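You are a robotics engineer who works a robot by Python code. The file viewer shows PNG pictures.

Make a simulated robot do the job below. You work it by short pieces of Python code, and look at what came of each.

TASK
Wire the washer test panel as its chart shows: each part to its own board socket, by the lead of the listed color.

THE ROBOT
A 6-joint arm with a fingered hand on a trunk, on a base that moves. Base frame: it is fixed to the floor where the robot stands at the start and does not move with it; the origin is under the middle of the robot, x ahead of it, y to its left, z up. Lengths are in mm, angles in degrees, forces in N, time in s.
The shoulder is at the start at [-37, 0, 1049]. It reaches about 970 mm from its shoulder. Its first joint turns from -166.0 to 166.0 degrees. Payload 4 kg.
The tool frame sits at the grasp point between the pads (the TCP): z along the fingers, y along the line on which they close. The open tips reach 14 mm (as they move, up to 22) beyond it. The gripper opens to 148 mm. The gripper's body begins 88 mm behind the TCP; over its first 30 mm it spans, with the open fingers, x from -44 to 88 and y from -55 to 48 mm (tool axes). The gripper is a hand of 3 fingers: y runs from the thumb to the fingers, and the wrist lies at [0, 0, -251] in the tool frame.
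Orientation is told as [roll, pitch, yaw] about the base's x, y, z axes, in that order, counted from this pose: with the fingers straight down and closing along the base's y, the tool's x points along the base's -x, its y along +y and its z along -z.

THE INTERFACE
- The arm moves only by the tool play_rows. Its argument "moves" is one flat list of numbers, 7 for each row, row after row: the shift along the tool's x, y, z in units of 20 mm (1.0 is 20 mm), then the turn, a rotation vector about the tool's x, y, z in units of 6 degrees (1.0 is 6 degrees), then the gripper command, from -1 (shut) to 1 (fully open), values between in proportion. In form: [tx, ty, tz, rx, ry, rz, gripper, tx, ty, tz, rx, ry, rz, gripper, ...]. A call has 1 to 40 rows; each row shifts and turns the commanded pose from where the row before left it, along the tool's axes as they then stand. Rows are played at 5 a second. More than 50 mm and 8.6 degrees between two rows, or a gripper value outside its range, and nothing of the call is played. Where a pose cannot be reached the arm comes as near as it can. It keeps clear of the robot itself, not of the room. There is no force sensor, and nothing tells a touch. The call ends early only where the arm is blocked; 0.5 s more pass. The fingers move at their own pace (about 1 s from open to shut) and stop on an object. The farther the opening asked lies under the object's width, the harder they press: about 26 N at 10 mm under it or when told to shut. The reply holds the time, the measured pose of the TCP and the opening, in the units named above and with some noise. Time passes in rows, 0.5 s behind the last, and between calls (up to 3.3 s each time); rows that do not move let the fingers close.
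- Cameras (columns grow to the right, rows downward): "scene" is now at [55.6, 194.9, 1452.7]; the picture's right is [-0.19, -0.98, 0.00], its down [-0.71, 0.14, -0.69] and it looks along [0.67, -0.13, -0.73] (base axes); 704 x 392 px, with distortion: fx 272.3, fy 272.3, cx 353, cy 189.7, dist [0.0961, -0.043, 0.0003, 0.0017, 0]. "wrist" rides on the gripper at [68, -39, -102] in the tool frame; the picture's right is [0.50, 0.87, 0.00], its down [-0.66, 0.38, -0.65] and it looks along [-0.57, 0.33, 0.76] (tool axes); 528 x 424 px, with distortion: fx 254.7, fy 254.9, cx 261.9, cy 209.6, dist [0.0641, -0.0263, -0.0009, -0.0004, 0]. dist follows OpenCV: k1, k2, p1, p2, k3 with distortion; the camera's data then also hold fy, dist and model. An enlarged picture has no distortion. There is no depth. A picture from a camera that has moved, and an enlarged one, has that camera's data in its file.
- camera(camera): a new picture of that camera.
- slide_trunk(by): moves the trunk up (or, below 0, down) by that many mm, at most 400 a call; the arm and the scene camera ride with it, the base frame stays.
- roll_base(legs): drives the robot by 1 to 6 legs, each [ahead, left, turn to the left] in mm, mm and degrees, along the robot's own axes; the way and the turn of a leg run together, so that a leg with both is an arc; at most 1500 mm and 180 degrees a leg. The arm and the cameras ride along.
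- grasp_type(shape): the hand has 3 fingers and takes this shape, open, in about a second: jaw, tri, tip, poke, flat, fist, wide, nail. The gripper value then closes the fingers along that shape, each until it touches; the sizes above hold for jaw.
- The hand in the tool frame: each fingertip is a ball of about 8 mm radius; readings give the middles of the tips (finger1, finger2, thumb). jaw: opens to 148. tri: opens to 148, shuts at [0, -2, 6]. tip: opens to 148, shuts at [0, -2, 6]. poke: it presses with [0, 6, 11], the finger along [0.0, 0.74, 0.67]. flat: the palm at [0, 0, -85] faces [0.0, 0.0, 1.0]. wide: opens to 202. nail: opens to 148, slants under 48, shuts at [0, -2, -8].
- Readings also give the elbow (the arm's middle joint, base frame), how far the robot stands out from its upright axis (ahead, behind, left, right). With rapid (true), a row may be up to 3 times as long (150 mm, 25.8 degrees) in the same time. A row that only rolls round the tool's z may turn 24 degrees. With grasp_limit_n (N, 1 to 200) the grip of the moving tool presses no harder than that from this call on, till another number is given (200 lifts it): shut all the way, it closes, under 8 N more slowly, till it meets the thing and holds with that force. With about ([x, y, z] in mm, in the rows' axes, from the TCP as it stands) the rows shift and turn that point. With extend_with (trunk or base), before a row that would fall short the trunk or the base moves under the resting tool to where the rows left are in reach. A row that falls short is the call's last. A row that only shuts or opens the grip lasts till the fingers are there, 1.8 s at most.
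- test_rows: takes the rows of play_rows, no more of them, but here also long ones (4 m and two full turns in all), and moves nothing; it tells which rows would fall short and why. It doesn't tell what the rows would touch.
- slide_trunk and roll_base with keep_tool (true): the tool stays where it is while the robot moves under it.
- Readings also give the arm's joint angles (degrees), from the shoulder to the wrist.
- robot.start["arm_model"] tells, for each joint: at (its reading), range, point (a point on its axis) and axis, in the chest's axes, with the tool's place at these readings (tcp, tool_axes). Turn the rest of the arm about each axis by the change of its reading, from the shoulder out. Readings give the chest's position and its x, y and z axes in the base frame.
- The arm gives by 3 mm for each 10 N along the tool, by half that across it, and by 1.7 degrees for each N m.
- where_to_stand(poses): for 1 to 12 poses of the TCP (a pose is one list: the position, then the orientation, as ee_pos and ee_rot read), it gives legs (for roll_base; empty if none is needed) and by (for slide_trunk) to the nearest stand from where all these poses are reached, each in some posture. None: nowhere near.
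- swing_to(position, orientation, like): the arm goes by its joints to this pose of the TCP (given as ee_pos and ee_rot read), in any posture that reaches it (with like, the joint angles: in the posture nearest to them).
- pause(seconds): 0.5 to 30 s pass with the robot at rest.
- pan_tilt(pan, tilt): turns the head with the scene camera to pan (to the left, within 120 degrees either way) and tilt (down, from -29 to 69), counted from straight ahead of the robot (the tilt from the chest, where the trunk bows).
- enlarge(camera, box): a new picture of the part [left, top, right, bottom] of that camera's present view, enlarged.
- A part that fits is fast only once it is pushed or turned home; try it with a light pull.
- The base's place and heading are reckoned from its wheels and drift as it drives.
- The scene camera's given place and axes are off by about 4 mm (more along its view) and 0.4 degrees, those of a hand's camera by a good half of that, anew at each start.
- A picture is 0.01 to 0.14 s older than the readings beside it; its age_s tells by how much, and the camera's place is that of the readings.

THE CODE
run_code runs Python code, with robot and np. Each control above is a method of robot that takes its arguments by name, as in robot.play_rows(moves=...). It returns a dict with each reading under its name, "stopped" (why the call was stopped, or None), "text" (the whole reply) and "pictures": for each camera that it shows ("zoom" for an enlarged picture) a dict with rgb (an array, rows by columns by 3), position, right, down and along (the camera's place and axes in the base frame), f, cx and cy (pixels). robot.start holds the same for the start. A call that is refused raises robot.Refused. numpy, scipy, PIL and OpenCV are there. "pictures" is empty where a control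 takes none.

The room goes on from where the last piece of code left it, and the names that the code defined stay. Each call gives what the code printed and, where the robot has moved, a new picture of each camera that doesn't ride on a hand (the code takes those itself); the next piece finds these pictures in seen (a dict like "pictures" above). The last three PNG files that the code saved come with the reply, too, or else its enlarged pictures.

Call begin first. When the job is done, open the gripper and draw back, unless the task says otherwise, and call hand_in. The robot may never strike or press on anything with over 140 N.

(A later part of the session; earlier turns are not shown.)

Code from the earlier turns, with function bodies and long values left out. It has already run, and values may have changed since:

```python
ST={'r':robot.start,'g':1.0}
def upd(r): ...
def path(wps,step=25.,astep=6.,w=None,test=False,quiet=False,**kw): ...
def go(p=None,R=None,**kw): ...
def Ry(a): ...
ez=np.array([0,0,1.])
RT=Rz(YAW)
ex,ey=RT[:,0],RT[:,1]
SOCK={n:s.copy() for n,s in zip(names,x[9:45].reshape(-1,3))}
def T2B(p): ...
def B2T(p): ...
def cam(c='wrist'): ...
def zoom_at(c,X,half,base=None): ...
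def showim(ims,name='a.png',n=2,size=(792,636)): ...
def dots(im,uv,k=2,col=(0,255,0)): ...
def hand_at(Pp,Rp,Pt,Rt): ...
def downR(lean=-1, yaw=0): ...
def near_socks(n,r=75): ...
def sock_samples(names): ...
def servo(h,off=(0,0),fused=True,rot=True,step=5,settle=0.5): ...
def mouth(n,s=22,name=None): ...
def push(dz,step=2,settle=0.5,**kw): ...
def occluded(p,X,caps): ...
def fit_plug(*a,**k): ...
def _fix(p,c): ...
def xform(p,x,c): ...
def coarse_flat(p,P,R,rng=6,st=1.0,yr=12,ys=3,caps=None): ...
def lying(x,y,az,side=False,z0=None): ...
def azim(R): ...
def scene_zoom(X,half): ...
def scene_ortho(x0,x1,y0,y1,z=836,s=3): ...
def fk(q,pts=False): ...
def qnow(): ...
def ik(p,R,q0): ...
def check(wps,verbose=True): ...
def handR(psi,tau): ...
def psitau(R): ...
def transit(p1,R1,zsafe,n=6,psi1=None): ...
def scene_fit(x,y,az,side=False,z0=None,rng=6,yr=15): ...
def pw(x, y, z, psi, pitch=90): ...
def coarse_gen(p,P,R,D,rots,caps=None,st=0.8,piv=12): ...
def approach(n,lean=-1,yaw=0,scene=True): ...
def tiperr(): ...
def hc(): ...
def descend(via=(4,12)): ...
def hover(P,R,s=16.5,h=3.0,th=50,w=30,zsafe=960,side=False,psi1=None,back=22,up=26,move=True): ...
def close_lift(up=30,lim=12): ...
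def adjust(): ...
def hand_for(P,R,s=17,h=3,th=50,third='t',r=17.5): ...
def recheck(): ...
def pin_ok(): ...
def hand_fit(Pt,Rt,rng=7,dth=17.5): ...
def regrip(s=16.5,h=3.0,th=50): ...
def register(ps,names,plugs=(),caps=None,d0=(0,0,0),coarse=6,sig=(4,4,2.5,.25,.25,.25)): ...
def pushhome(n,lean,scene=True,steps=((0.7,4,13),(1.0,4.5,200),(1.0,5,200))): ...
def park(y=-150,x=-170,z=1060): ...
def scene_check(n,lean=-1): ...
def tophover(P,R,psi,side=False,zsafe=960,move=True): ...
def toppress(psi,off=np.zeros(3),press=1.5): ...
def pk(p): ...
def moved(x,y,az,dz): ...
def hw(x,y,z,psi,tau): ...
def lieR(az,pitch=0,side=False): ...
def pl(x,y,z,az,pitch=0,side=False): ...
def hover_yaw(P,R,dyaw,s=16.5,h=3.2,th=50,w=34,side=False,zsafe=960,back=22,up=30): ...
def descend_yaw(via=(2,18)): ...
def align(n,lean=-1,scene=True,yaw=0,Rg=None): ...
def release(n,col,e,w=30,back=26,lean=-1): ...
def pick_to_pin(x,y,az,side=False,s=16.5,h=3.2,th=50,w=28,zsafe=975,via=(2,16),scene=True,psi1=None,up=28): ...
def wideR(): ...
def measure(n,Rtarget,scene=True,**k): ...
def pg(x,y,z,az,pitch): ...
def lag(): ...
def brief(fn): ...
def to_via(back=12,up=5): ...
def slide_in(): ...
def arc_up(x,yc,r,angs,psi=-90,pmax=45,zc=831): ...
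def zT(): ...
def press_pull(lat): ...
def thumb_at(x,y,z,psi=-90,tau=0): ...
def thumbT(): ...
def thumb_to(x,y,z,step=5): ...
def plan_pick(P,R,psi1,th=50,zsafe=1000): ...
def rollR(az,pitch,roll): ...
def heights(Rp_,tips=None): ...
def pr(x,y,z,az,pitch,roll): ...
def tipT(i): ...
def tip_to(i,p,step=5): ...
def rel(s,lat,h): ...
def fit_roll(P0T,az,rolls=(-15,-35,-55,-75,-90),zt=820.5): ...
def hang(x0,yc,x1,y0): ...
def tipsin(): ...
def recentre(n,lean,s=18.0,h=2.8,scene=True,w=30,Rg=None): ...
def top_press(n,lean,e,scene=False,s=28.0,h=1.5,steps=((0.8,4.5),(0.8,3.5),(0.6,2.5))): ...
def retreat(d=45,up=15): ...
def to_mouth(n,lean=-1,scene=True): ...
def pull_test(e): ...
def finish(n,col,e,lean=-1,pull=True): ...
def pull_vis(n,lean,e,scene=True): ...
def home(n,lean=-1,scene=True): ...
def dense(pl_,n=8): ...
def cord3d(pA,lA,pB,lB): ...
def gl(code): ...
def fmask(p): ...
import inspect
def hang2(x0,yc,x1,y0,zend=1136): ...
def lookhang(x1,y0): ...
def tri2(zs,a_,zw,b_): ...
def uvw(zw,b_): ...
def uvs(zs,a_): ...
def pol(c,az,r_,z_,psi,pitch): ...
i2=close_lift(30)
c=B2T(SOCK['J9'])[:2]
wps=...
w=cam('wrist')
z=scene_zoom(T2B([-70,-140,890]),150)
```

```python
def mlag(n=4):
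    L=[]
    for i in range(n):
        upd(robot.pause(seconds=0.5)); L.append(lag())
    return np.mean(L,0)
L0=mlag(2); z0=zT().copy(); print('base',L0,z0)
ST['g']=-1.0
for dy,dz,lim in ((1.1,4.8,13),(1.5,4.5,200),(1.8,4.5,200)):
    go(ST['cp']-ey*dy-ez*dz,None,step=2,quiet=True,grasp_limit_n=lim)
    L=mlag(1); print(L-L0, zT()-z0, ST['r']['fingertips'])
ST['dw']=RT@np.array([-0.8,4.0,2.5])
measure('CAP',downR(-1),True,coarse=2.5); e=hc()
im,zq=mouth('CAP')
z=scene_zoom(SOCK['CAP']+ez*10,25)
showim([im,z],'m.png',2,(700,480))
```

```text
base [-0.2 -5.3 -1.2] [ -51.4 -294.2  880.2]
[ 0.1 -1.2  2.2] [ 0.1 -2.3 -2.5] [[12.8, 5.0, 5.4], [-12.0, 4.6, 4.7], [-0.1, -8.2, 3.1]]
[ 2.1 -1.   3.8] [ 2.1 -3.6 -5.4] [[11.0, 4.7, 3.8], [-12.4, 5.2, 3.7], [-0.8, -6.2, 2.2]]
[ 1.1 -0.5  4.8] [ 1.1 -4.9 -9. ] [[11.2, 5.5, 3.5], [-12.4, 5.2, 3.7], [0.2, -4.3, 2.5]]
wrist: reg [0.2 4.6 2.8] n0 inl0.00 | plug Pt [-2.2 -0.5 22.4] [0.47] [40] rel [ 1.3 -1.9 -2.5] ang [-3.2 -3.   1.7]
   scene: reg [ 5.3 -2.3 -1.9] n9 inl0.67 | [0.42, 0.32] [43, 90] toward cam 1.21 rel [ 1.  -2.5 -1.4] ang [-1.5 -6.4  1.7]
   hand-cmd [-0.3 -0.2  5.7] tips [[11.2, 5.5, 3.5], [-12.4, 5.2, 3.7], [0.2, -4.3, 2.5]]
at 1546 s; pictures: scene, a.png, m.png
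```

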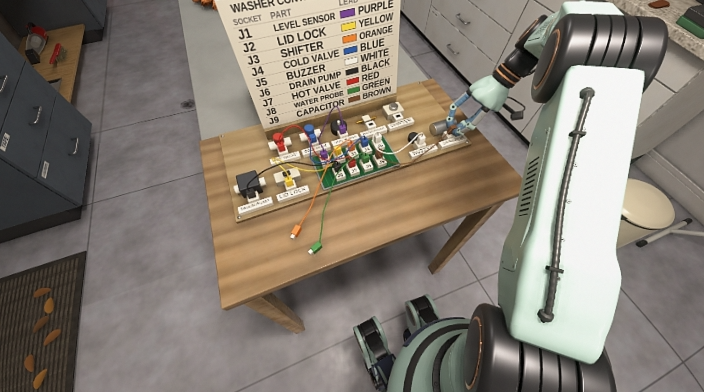

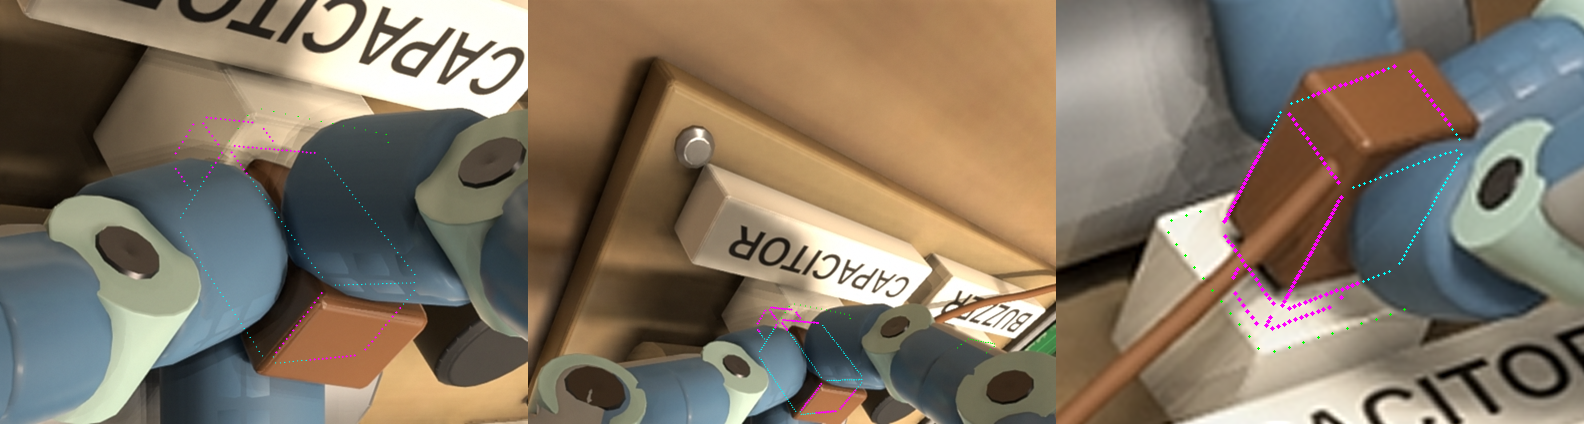

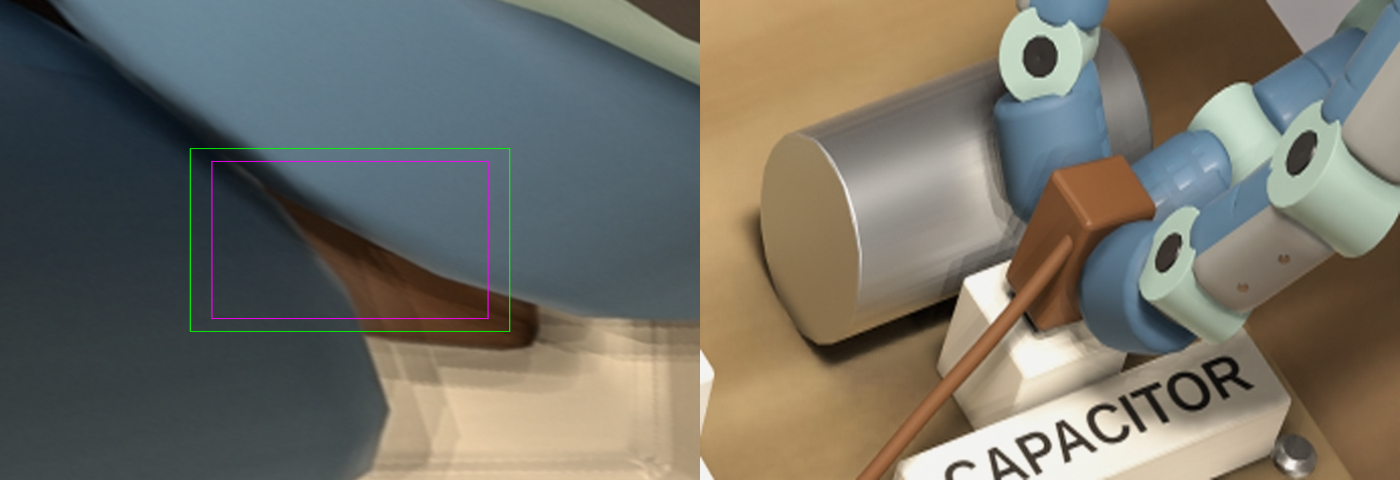

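```python
go(ST['cp']-ey*0.3-ez*2.8,None,step=2,quiet=True,grasp_limit_n=200)
L=mlag(2); print(L-L0, zT()-z0, ST['r']['fingertips'])
im,zq=mouth('CAP')
z=scene_zoom(SOCK['CAP']+ez*10,22)
showim([im,z],'m.png',2,(700,480))
```

```text
[ 1.1 -0.7  7. ] [ 1.1 -5.4 -9.5] [[11.2, 5.5, 3.5], [-12.4, 5.2, 3.7], [0.2, -4.3, 2.5]]
at 1548 s; pictures: scene, m.png
```

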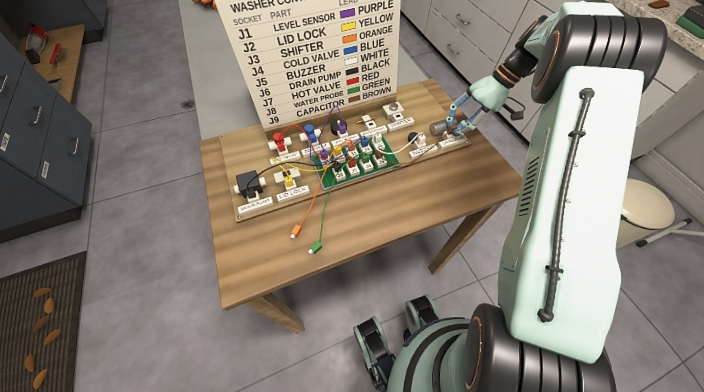

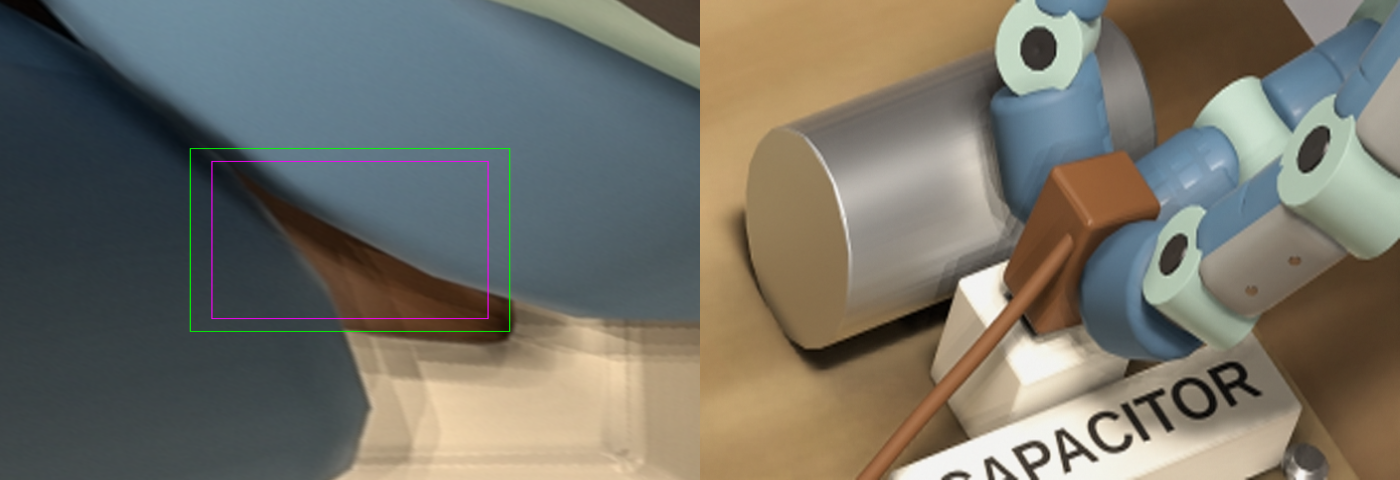

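```python
go(ST['cp']+ey*4.5+ez*2.8,None,step=1.8,quiet=True)
L=mlag(1); print(L-L0, zT()-z0, ST['r']['fingertips'])
go(ST['cp']+ey*4.3-ez*1.0,None,step=1.8,quiet=True)
L=mlag(2); print(L-L0, zT()-z0, ST['r']['fingertips'])
im,zq=mouth('CAP')
z=scene_zoom(SOCK['CAP']+ez*10,22)
showim([im,z],'m.png',2,(700,480))
```

```text
[ 0.4 -2.8  5.8] [ 0.4 -3.  -8. ] [[9.8, 4.9, 4.4], [-12.4, 5.2, 3.7], [-0.7, -6.2, 2.2]]
[-0.4 -3.5  5.8] [-0.4  0.6 -8.9] [[9.8, 4.9, 4.4], [-12.4, 5.2, 3.7], [-0.7, -6.2, 2.2]]
at 1551 s; pictures: scene, m.png
```

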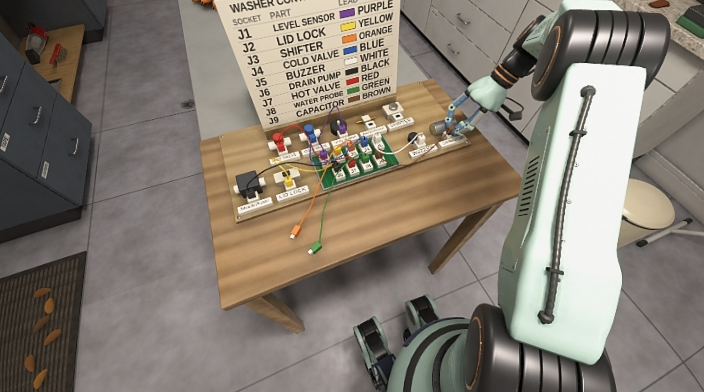

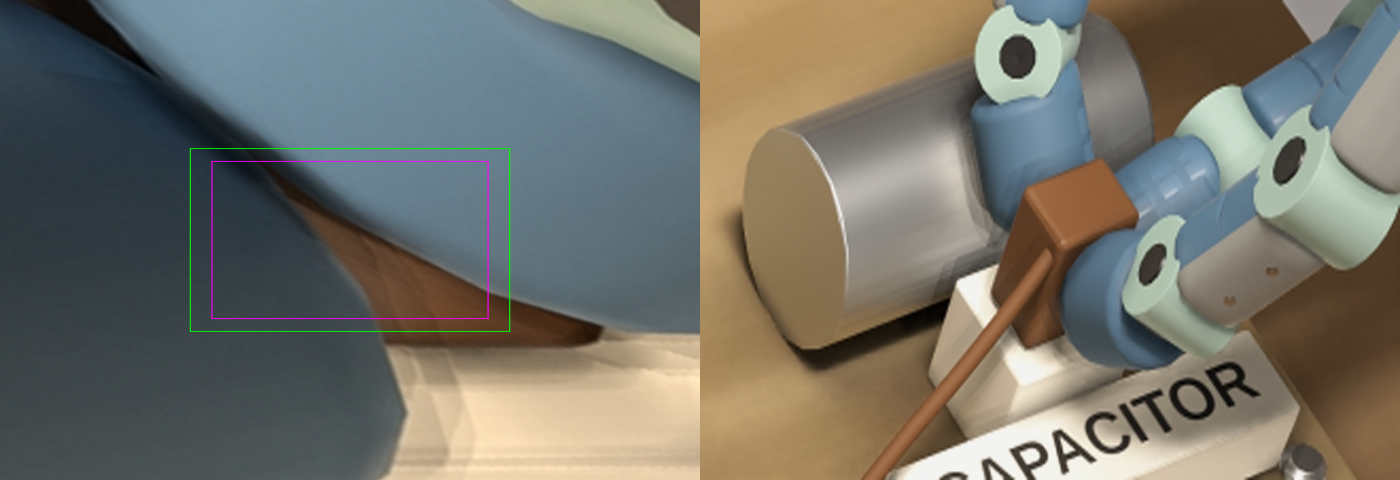

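```python
go(ST['cp']+ey*0.8-ez*1.6,None,step=1.8,quiet=True)
L=mlag(2); print(L-L0, zT()-z0)
Pp=ST['cp'].copy(); eT=L-L0
go(Pp+RT@eT,None,step=3,quiet=True); L=mlag(2); print('free',L-L0, zT()-z0)
za=scene_zoom(SOCK['CAP']+ez*10,22)
go(ST['cp']+ez*4.5,None,step=1.8,quiet=True); L=mlag(2); print('pull',L-L0, zT()-z0, ST['r']['fingertips'])
zb=scene_zoom(SOCK['CAP']+ez*10,22)
go(Pp,None,step=3,quiet=True); L=mlag(1); print('again',L-L0, zT()-z0)
e=RT@(L-L0)
showim([za,zb],'m.png',2,(700,480))
```

```text
[-0.4 -4.   6.9] [-0.4  0.9 -9.4]
free [-0.  -0.1  0.9] [-0.4  0.8 -8.6]
pull [ 0.7 -0.5 -3.2] [ 0.2  0.4 -8.1] [[10.2, 3.9, 4.0], [-12.3, 3.0, 3.9], [-0.3, -5.7, 1.4]]
again [ 1.  -4.8  6.9] [ 1.   0.1 -9.5]
at 1559 s; pictures: scene, m.png
```

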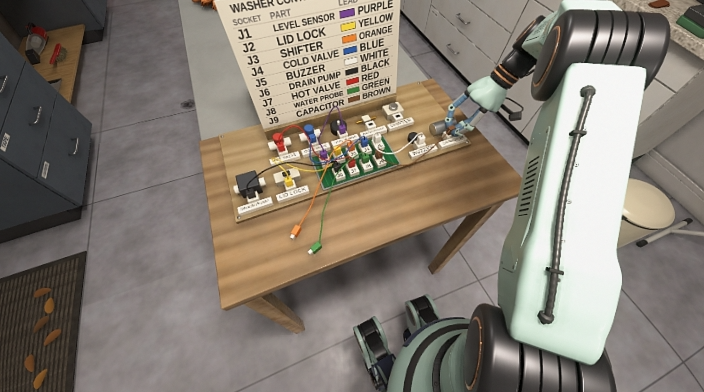

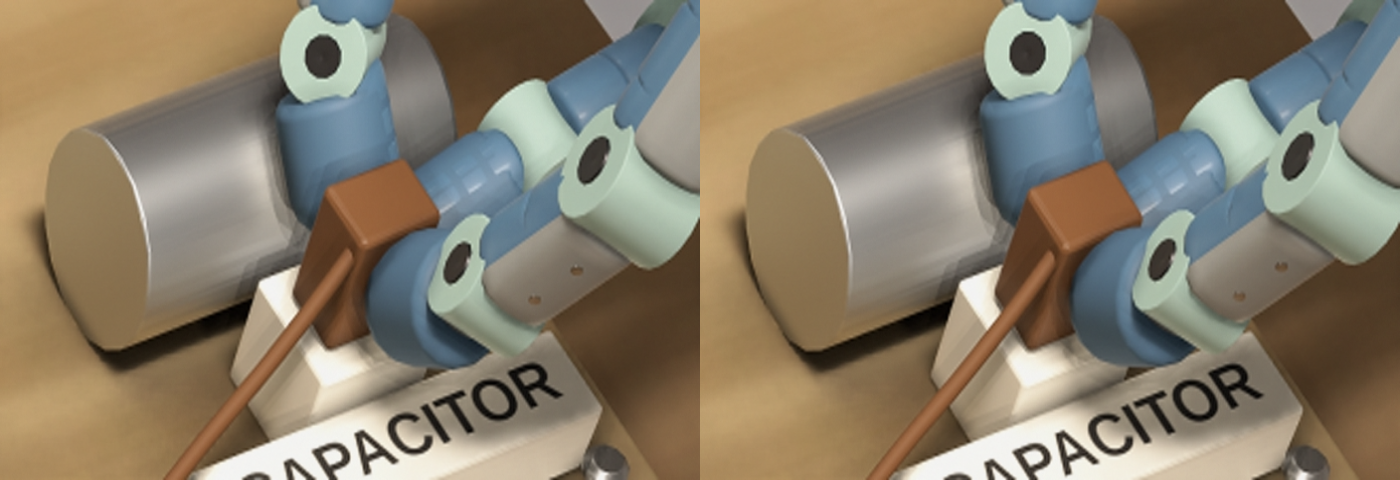

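```python
ims=release('CAP','brown',e,w=23)
w1=cam('wrist')
retreat(45,25)
w2=cam('wrist')
park(y=-120,x=-200)
i0=scene_check('CAP',-1)
z=scene_zoom(T2B([-50,-110,890]),150)
showim([w1,w2,i0,z],'m.png',2,(792,500))
```

```text
seated CAP [ 0.1 -0.3  0. ] ang [-0.6 -1.3  1.2] [0.62]
at 1569 s; pictures: scene, m.png
```

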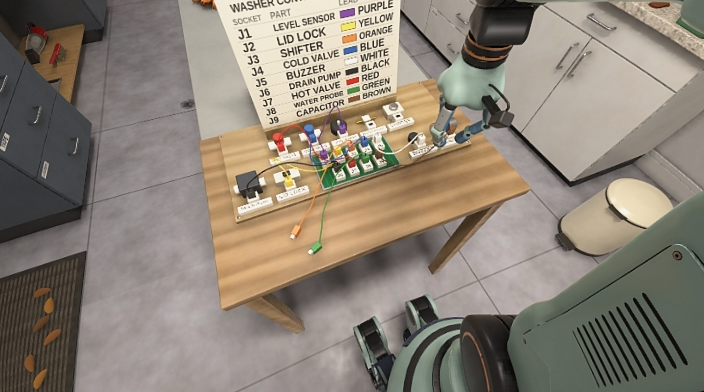

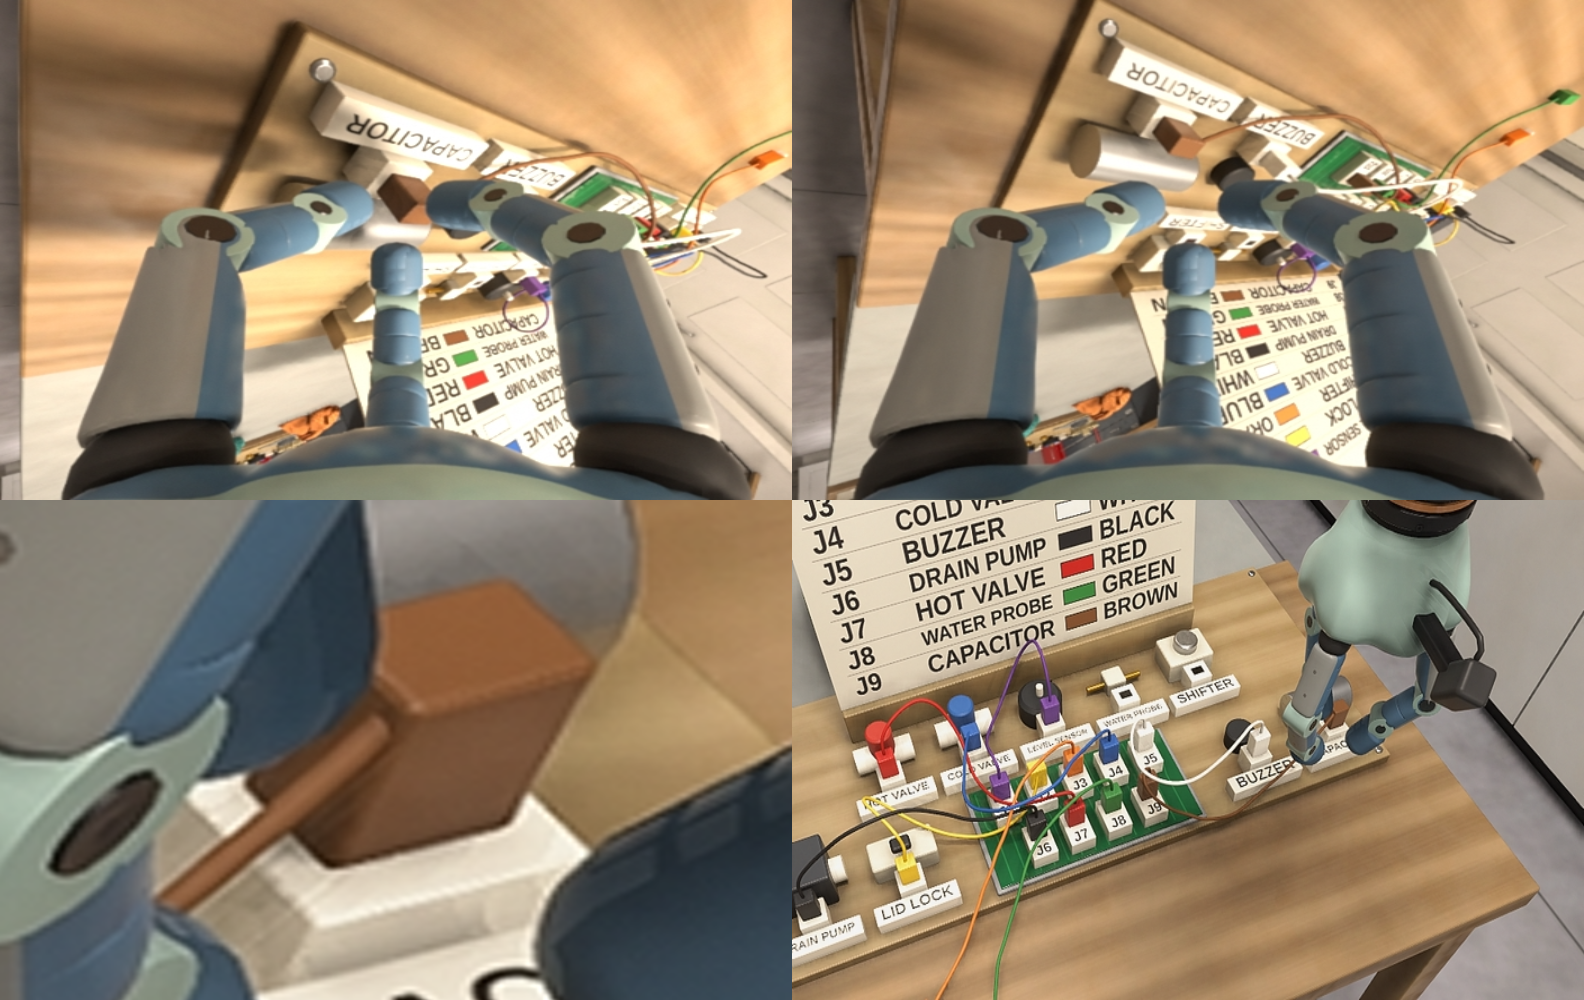

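```python
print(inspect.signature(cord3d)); print(brief(cord3d))
park(y=-230,x=-120,z=1040)
zs=scene_zoom(T2B([-40,-70,900]),110)
zw=zoom_at('wrist',T2B([-40,-70,900]),130)
showim([zs,zw],'m.png',2,(792,636))
```

```text
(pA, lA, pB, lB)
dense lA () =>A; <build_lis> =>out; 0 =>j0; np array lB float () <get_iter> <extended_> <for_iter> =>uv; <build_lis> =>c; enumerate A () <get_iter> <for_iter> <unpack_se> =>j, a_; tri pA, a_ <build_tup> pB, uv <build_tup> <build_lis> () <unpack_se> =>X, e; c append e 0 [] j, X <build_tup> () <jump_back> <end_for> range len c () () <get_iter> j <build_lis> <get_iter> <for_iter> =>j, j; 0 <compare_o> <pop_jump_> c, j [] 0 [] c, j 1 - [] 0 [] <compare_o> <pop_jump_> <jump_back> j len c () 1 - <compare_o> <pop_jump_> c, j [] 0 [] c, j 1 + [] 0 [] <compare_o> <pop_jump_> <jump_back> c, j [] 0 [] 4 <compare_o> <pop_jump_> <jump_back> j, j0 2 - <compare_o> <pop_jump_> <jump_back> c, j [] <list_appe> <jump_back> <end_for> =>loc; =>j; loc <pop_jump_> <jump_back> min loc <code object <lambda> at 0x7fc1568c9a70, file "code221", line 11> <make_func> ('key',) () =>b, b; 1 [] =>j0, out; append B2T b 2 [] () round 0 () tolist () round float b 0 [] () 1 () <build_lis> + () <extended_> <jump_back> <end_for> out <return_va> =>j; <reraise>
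at 1571 s; pictures: scene, m.png
```

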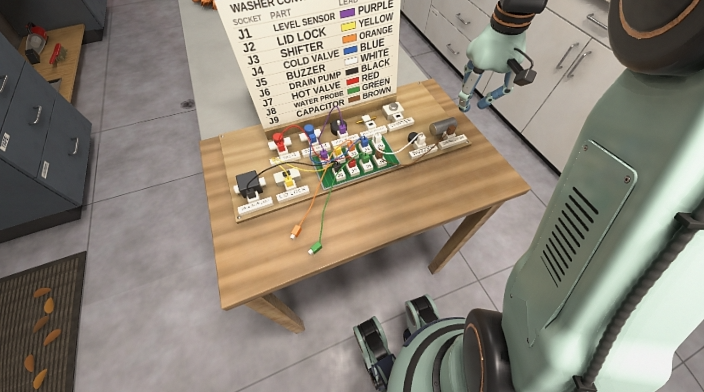

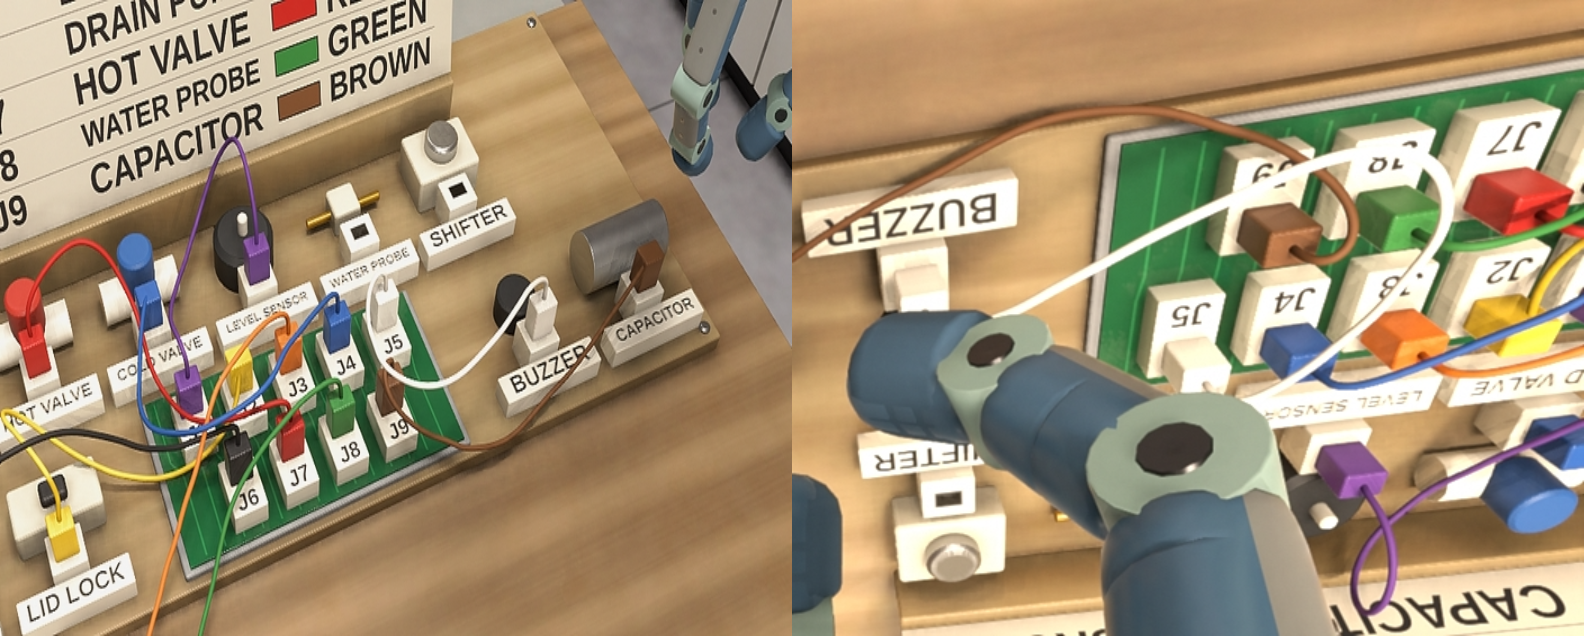

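```python
lA=[uvs(zs,p) for p in [(383,280),(372,292),(367,320),(372,350),(388,375),(415,385),(445,378),(475,350),(505,315),(530,285),(542,280)]]
lB=[uvw(zw,p) for p in [(1290,380),(1350,335),(1410,275),(1447,215),(1435,165),(1390,148),(1320,163),(1230,200),(1130,252),(1010,312)]]
for r_ in cord3d(zs,lA,zw,lB): print(r_)
```

```text
[-12.0, -63.0, 899.0, 0.0]
[-30.0, -49.0, 901.0, 0.3]
[-55.0, -41.0, 908.0, 0.0]
[-78.0, -42.0, 915.0, 0.2]
[-98.0, -58.0, 924.0, 0.1]
[-104.0, -72.0, 926.0, 1.6]
[-95.0, -79.0, 910.0, 2.9]
[-77.0, -91.0, 887.0, 2.2]
[-44.0, -106.0, 845.0, 0.1]
[-49.0, -161.0, 885.0, 0.1]
at 1571 s; pictures: none, as the robot has not moved
```

```python
ok,ims=pick_to_pin(-229,187,105,s=18,h=2.6,th=50,w=26,zsafe=1040,via=(4,12))
print(ok, lag())
showim(ims,'m.png',3,(528,424))
```

```text
scene fit [-228.8  186.9  830.5] 110.6 [0.77]
hover fit [-233.8  189.4  828.7] 110.7 [0.93] [174] vs prior [-5.   2.5 -1.8] tips [[19.7, 11.2, 5.9], [-18.4, 9.7, 6.0], [-0.4, -21.4, 6.9]]
pinch point in plug (a,n,up) [-17.7   0.2   2.6] [0.83] tips [[19.7, 11.2, 5.9], [-18.4, 9.7, 6.0], [-0.4, -21.4, 6.9]]
True [1.5 1.3 0.2]
at 1581 s; pictures: scene, m.png
```

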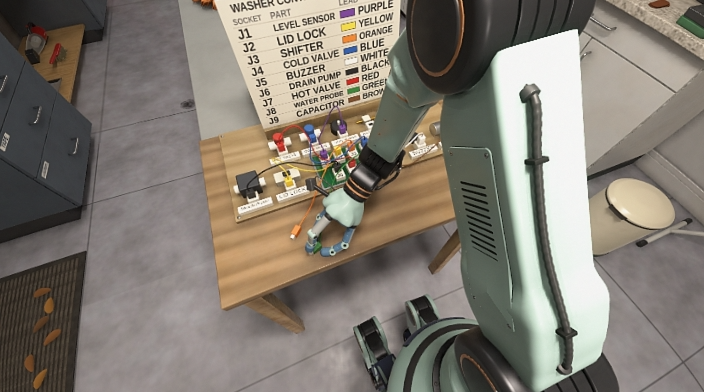

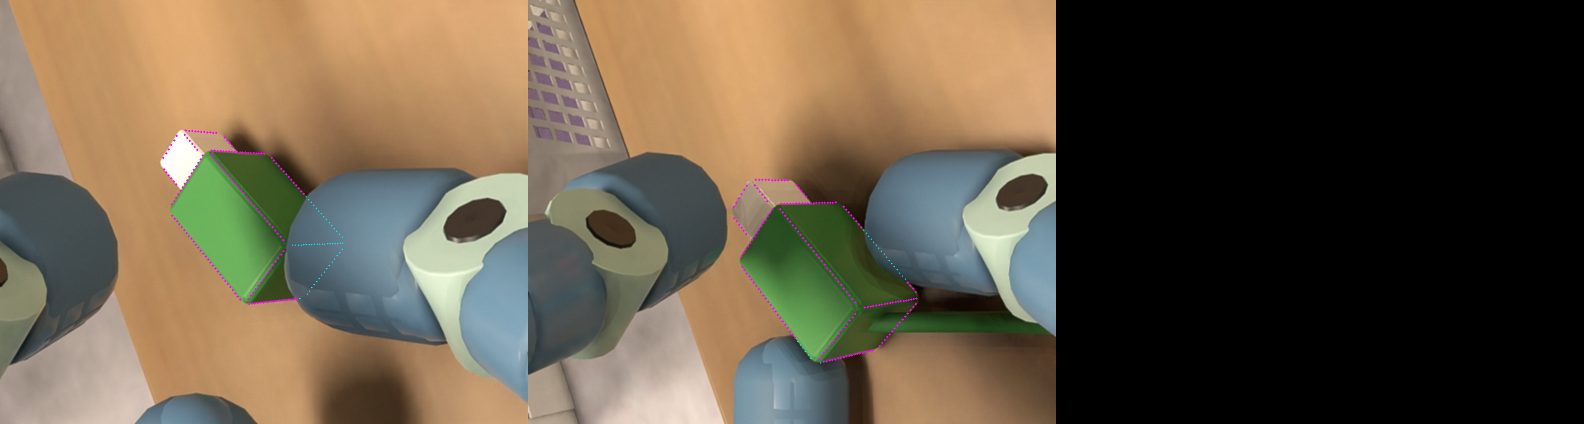

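```python
i2=close_lift(30)
c=B2T(SOCK['J8'])[:2]
wps=[pol(c,131,262,900,125,10),pol(c,135,235,980,138,25),pol(c,145,180,1050,152,38),pol(c,175,115,1095,180,45),pol(c,225,75,1108,215,50),pol(c,280,75,1100,250,58),pol(c,318,115,1050,272,70),pw(68,-88.6,970,275,85),pw(68,-88.6,915,270,90)]
okp=check(wps+[pw(68,-88.6,857,270,90)])
if okp:
    path(wps[:6],step=14,astep=5,quiet=True); upd(robot.pause(seconds=0.5))
w=cam('wrist'); z=scene_zoom(T2B([-20,-50,960]),160)
showim([i2[0],w,z],'m.png',3,(528,424))
```

```text
closed 16.0 [[12.8, 3.9, 5.0], [-12.1, 5.8, 3.9], [-0.1, -9.6, 3.0]]
in hand [-1.6 -1.5 20.5] theta 55.7 a [-0.  -0.6  0.8] n [-1.  0.  0.] [0.85] [116] 
  tips in plug [[-16.9, -13.6, 3.6], [-17.8, 10.5, 3.5], [-9.9, -1.8, 16.5]]
check True min [  -8.   -3.   54.   -3.   68. -124.] max [ 22.  48. 118.  40.  89.  41.] end [  22.   48.   63.   36.   77. -124.]
at 1595 s; pictures: scene, m.png
```

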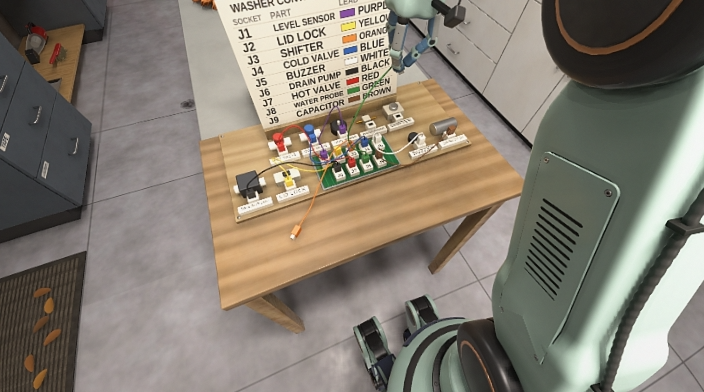

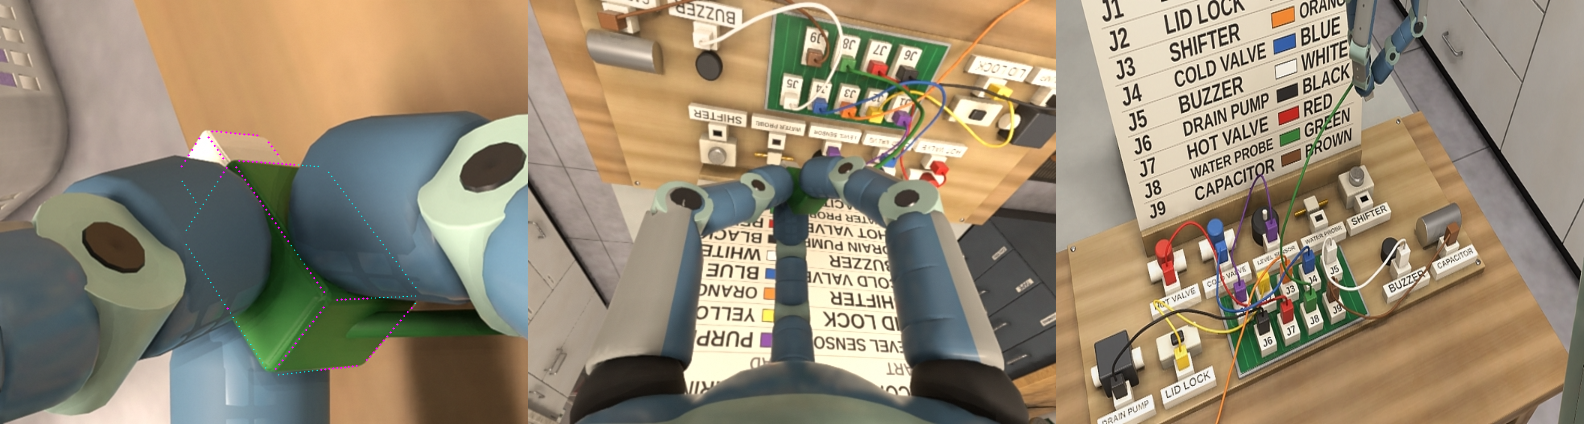

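```python
path([pol(c,305,160,1040,268,70),pw(62,-125,975,275,85),pw(68,-100,925,272,90),pw(68,-88.6,900,270,90)],step=12,astep=5,quiet=True); upd(robot.pause(seconds=0.5))
w=cam('wrist'); z=scene_zoom(T2B([10,-30,900]),110)
showim([w,z],'m.png',2,(792,600))
```

```text
at 1601 s; pictures: scene, m.png
```

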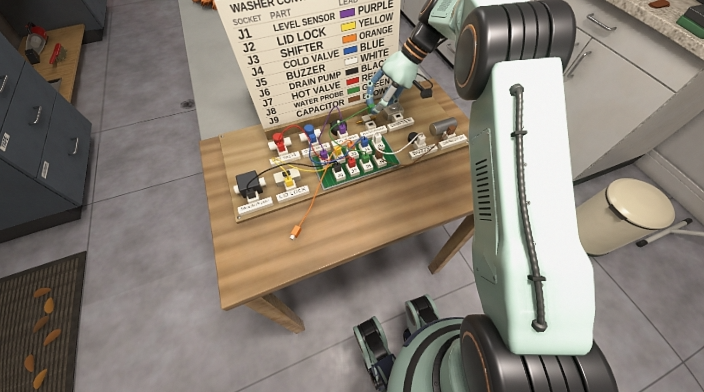

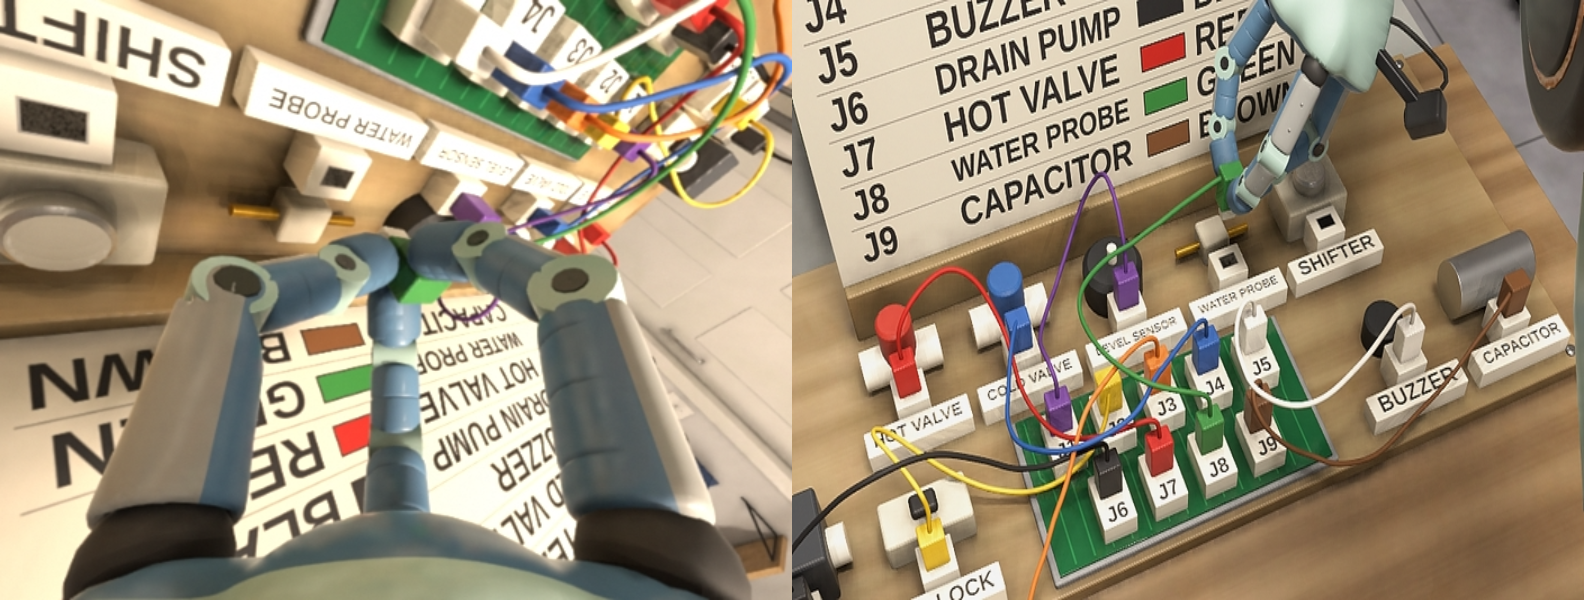

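```python
go(*pw(68,-88.6,888,270,90),step=6,quiet=True); upd(robot.pause(seconds=0.5))
ok=to_mouth('PROBE')
```

```text
in hand [-1.4  0.3 20.8] theta 60.1 a [ 0.  -0.5  0.9] n [-1.  0.  0.] [0.83] [110] 
  tips in plug [[-16.4, -13.5, 4.1], [-17.4, 10.6, 3.7], [-10.5, -1.4, 17.4]]
wrist: reg [-1.9  2.7  3.2] n162 inl0.98 | plug Pt [-1.5  0.4 20.9] [0.73] [113] rel [-2.9  2.  19.2] ang [ 0.2  0.6 -0. ]
   scene: reg [ 5.9 -2.7 -2.4] n100 inl0.77 | [0.62, 0.54] [116, 130] toward cam 1.63 rel [-3.7  1.  20.2] ang [ 1.6  0.5 -0.6]
wrist: reg [-2.8  0.5  3.6] n97 inl0.91 | plug Pt [-1.3  0.1 20.6] [0.73] [115] rel [-1.1 -1.5 12.4] ang [-0.3  0.4 -0.4]
   scene: reg [ 6.1 -2.9 -2.6] n93 inl0.76 | [0.58, 0.57] [106, 129] toward cam -1.45 rel [-0.6 -0.4 11.6] ang [ 1.3 -0.4 -1.8]
aligned [-0.5 -0.2  2.7]
align True
wrist: reg [-3.5  1.1  3. ] n62 inl0.90 | plug Pt [-1.7  0.6 20.8] [0.8] [107] rel [0.2 0.2 8.5] ang [ 0.8 -0.3 -0.5]
   scene: reg [ 6.5 -3.1 -2.8] n88 inl0.57 | [0.91, 0.49] [88, 120] toward cam 0.62 rel [-0.1 -0.2  8.8] ang [ 1.  -1.  -0.9]
   hand-cmd [0.5 0.9 0.1] tips [[12.0, 4.8, 4.5], [-12.1, 5.8, 3.9], [-0.1, -9.6, 3.0]]
   tips in plug [[-16.5, -13.5, 4.3], [-17.2, 10.6, 3.8], [-10.6, -1.5, 17.6]]
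tip [ 0.1 -0.1 -0. ]
at 1606 s; pictures: scene, a.png, m.png
```

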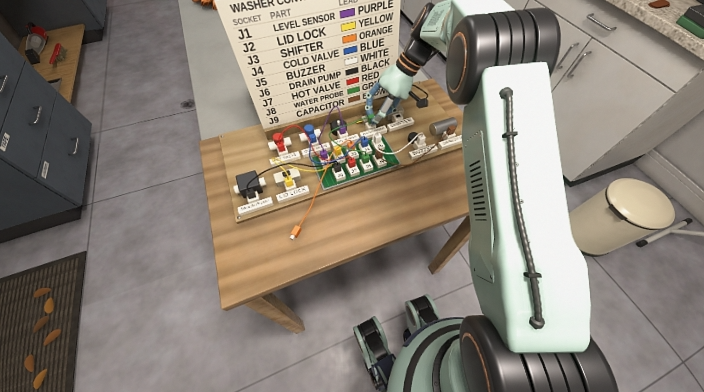

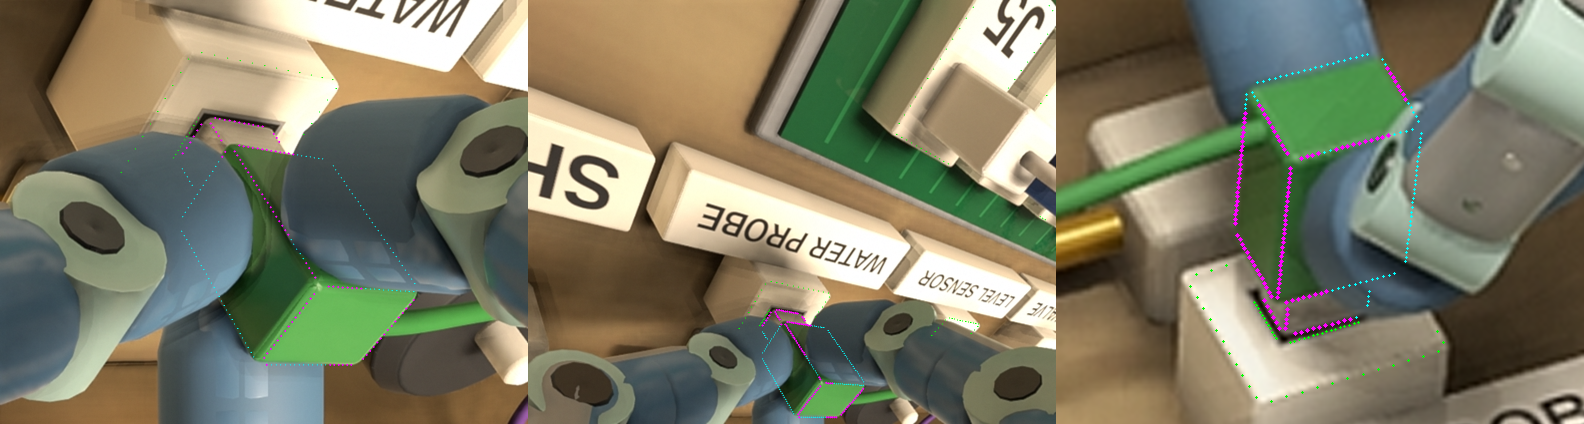

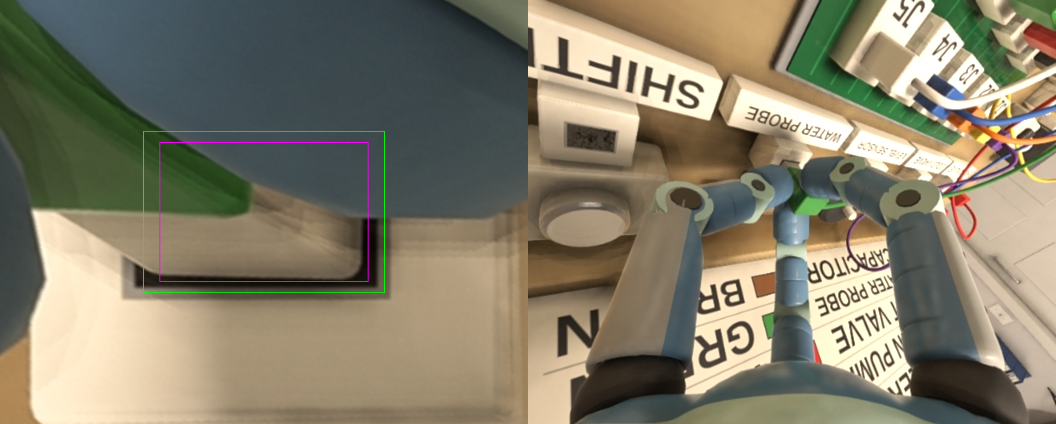

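```python
L0=mlag(2); z0=zT().copy(); print('base',L0,z0)
ST['g']=-1.0
for dy,dz,lim in ((1.0,4.8,13),(1.4,4.5,200),(1.6,4.5,200)):
    go(ST['cp']+ey*dy-ez*dz,None,step=2,quiet=True,grasp_limit_n=lim)
    L=mlag(1); print(L-L0, zT()-z0, ST['r']['fingertips'])
measure('PROBE',downR(-1),True,coarse=2.5); e=hc()
im,zq=mouth('PROBE')
z=scene_zoom(SOCK['PROBE']+ez*10,22)
showim([im,z],'m.png',2,(700,480))
```

```text
base [ 4.7 -0.6 -3.2] [  70.6 -100.8  879.3]
[-0.5  1.   3.1] [-0.5  2.  -1.7] [[11.6, 6.2, 4.0], [-12.1, 5.8, 3.9], [0.2, -8.3, 2.9]]
[-0.6 -2.2  2.9] [-0.6  0.2 -6.4] [[12.5, 5.9, 3.3], [-11.7, 6.2, 3.8], [0.1, -5.5, 1.9]]
[ 0.7 -1.4  4.4] [ 0.7  2.6 -9.4] [[12.8, 4.8, 4.0], [-11.7, 6.2, 3.8], [0.1, -5.5, 1.9]]
wrist: reg [-3.1 -0.1  3.2] n42 inl0.88 | plug Pt [-1.6  1.7 20.3] [0.7] [70] rel [-0.1  0.8 -0.1] ang [1.2 0.4 0.6]
   scene: reg [ 5.7 -2.5 -2.2] n60 inl0.70 | [0.66, 0.43] [68, 105] toward cam 0.07 rel [ 0.   0.6 -0. ] ang [0.5 0.1 0.1]
   hand-cmd [ 0.3 -3.2  4.4] tips [[12.8, 4.8, 4.0], [-11.7, 6.2, 3.8], [0.1, -5.5, 1.9]]
at 1611 s; pictures: scene, a.png, m.png
```

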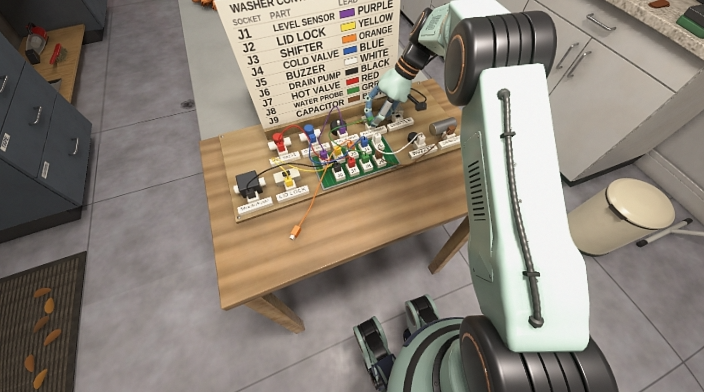

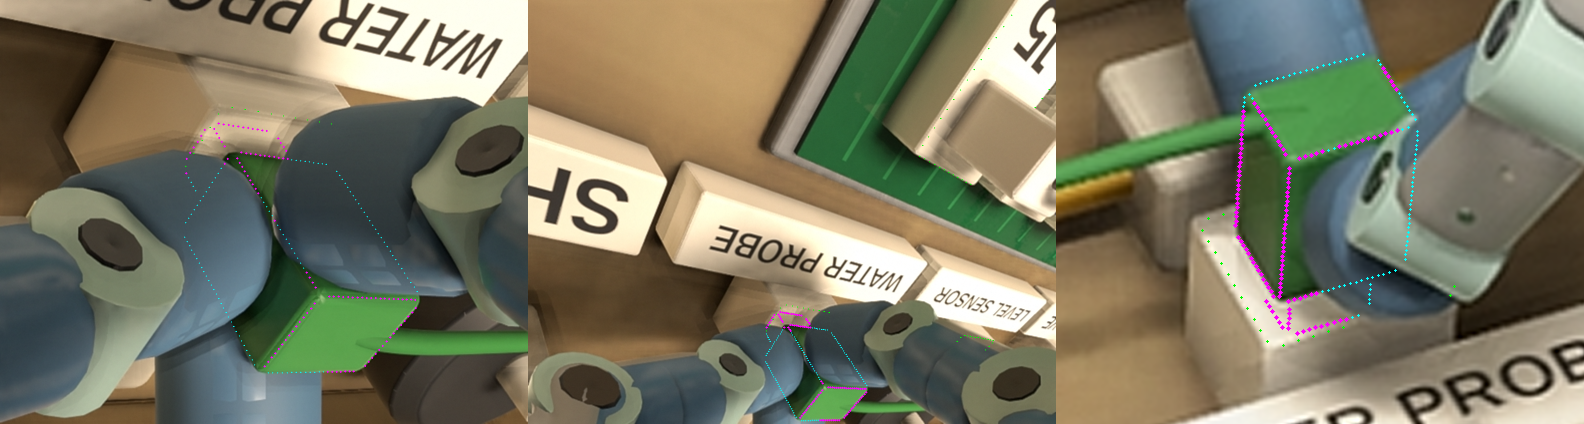

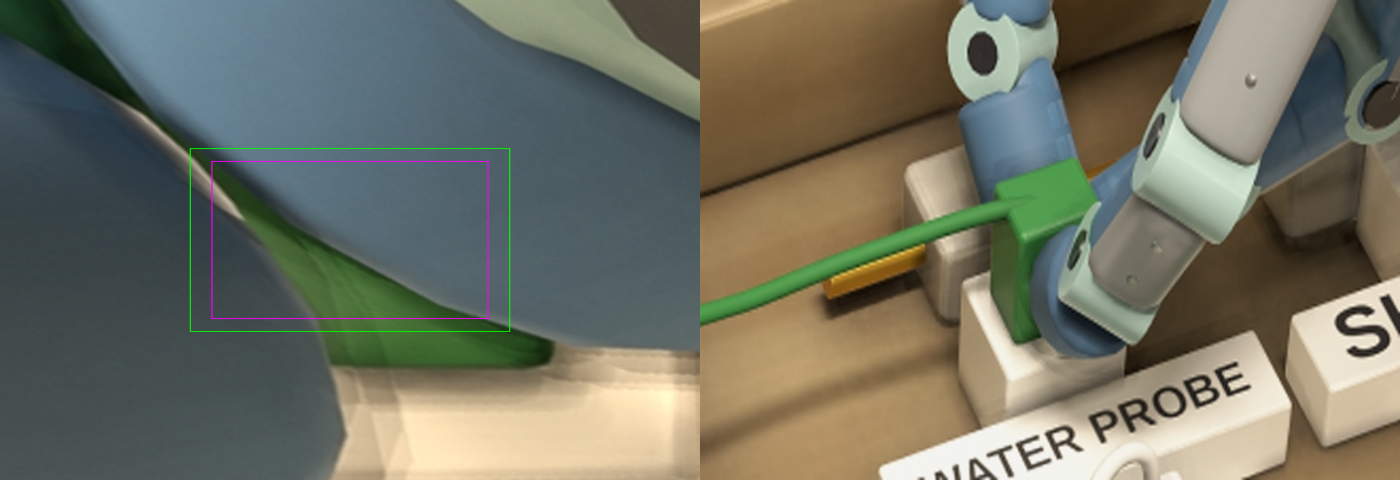

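```python
def push_pull(n,L0,z0,dy=0.8,dz=2.0):
    go(ST['cp']+ey*dy-ez*dz,None,step=1.8,quiet=True)
    L=mlag(3); print('push',L-L0, zT()-z0)
    Pp=ST['cp'].copy(); eT=L-L0
    go(Pp+RT@eT,None,step=3,quiet=True); L=mlag(2); print('free',L-L0, zT()-z0)
    za=scene_zoom(SOCK[n]+ez*10,22)
    go(ST['cp']+ez*4.3,None,step=1.8,quiet=True); L=mlag(2); print('pull',L-L0, zT()-z0, ST['r']['fingertips'])
    zb=scene_zoom(SOCK[n]+ez*10,22)
    go(Pp,None,step=3,quiet=True); L=mlag(2); print('again',L-L0, zT()-z0)
    showim([za,zb],'m.png',2,(700,480))
    return RT@(L-L0)
e=push_pull('PROBE',L0,z0)
```

```text
push [ 0.6 -1.7  6.2] [ 0.7  3.1 -9.6]
free [ 0.2 -0.2  0.7] [ 0.9  2.9 -8.9]
pull [-0.4 -0.8 -1.6] [ 0.3  2.4 -6.9] [[11.4, 4.3, 2.8], [-11.7, 6.2, 3.8], [0.1, -7.8, 1.6]]
again [ 0.2 -2.3  7. ] [ 0.2  2.5 -8.8]
at 1620 s; pictures: scene, m.png
```

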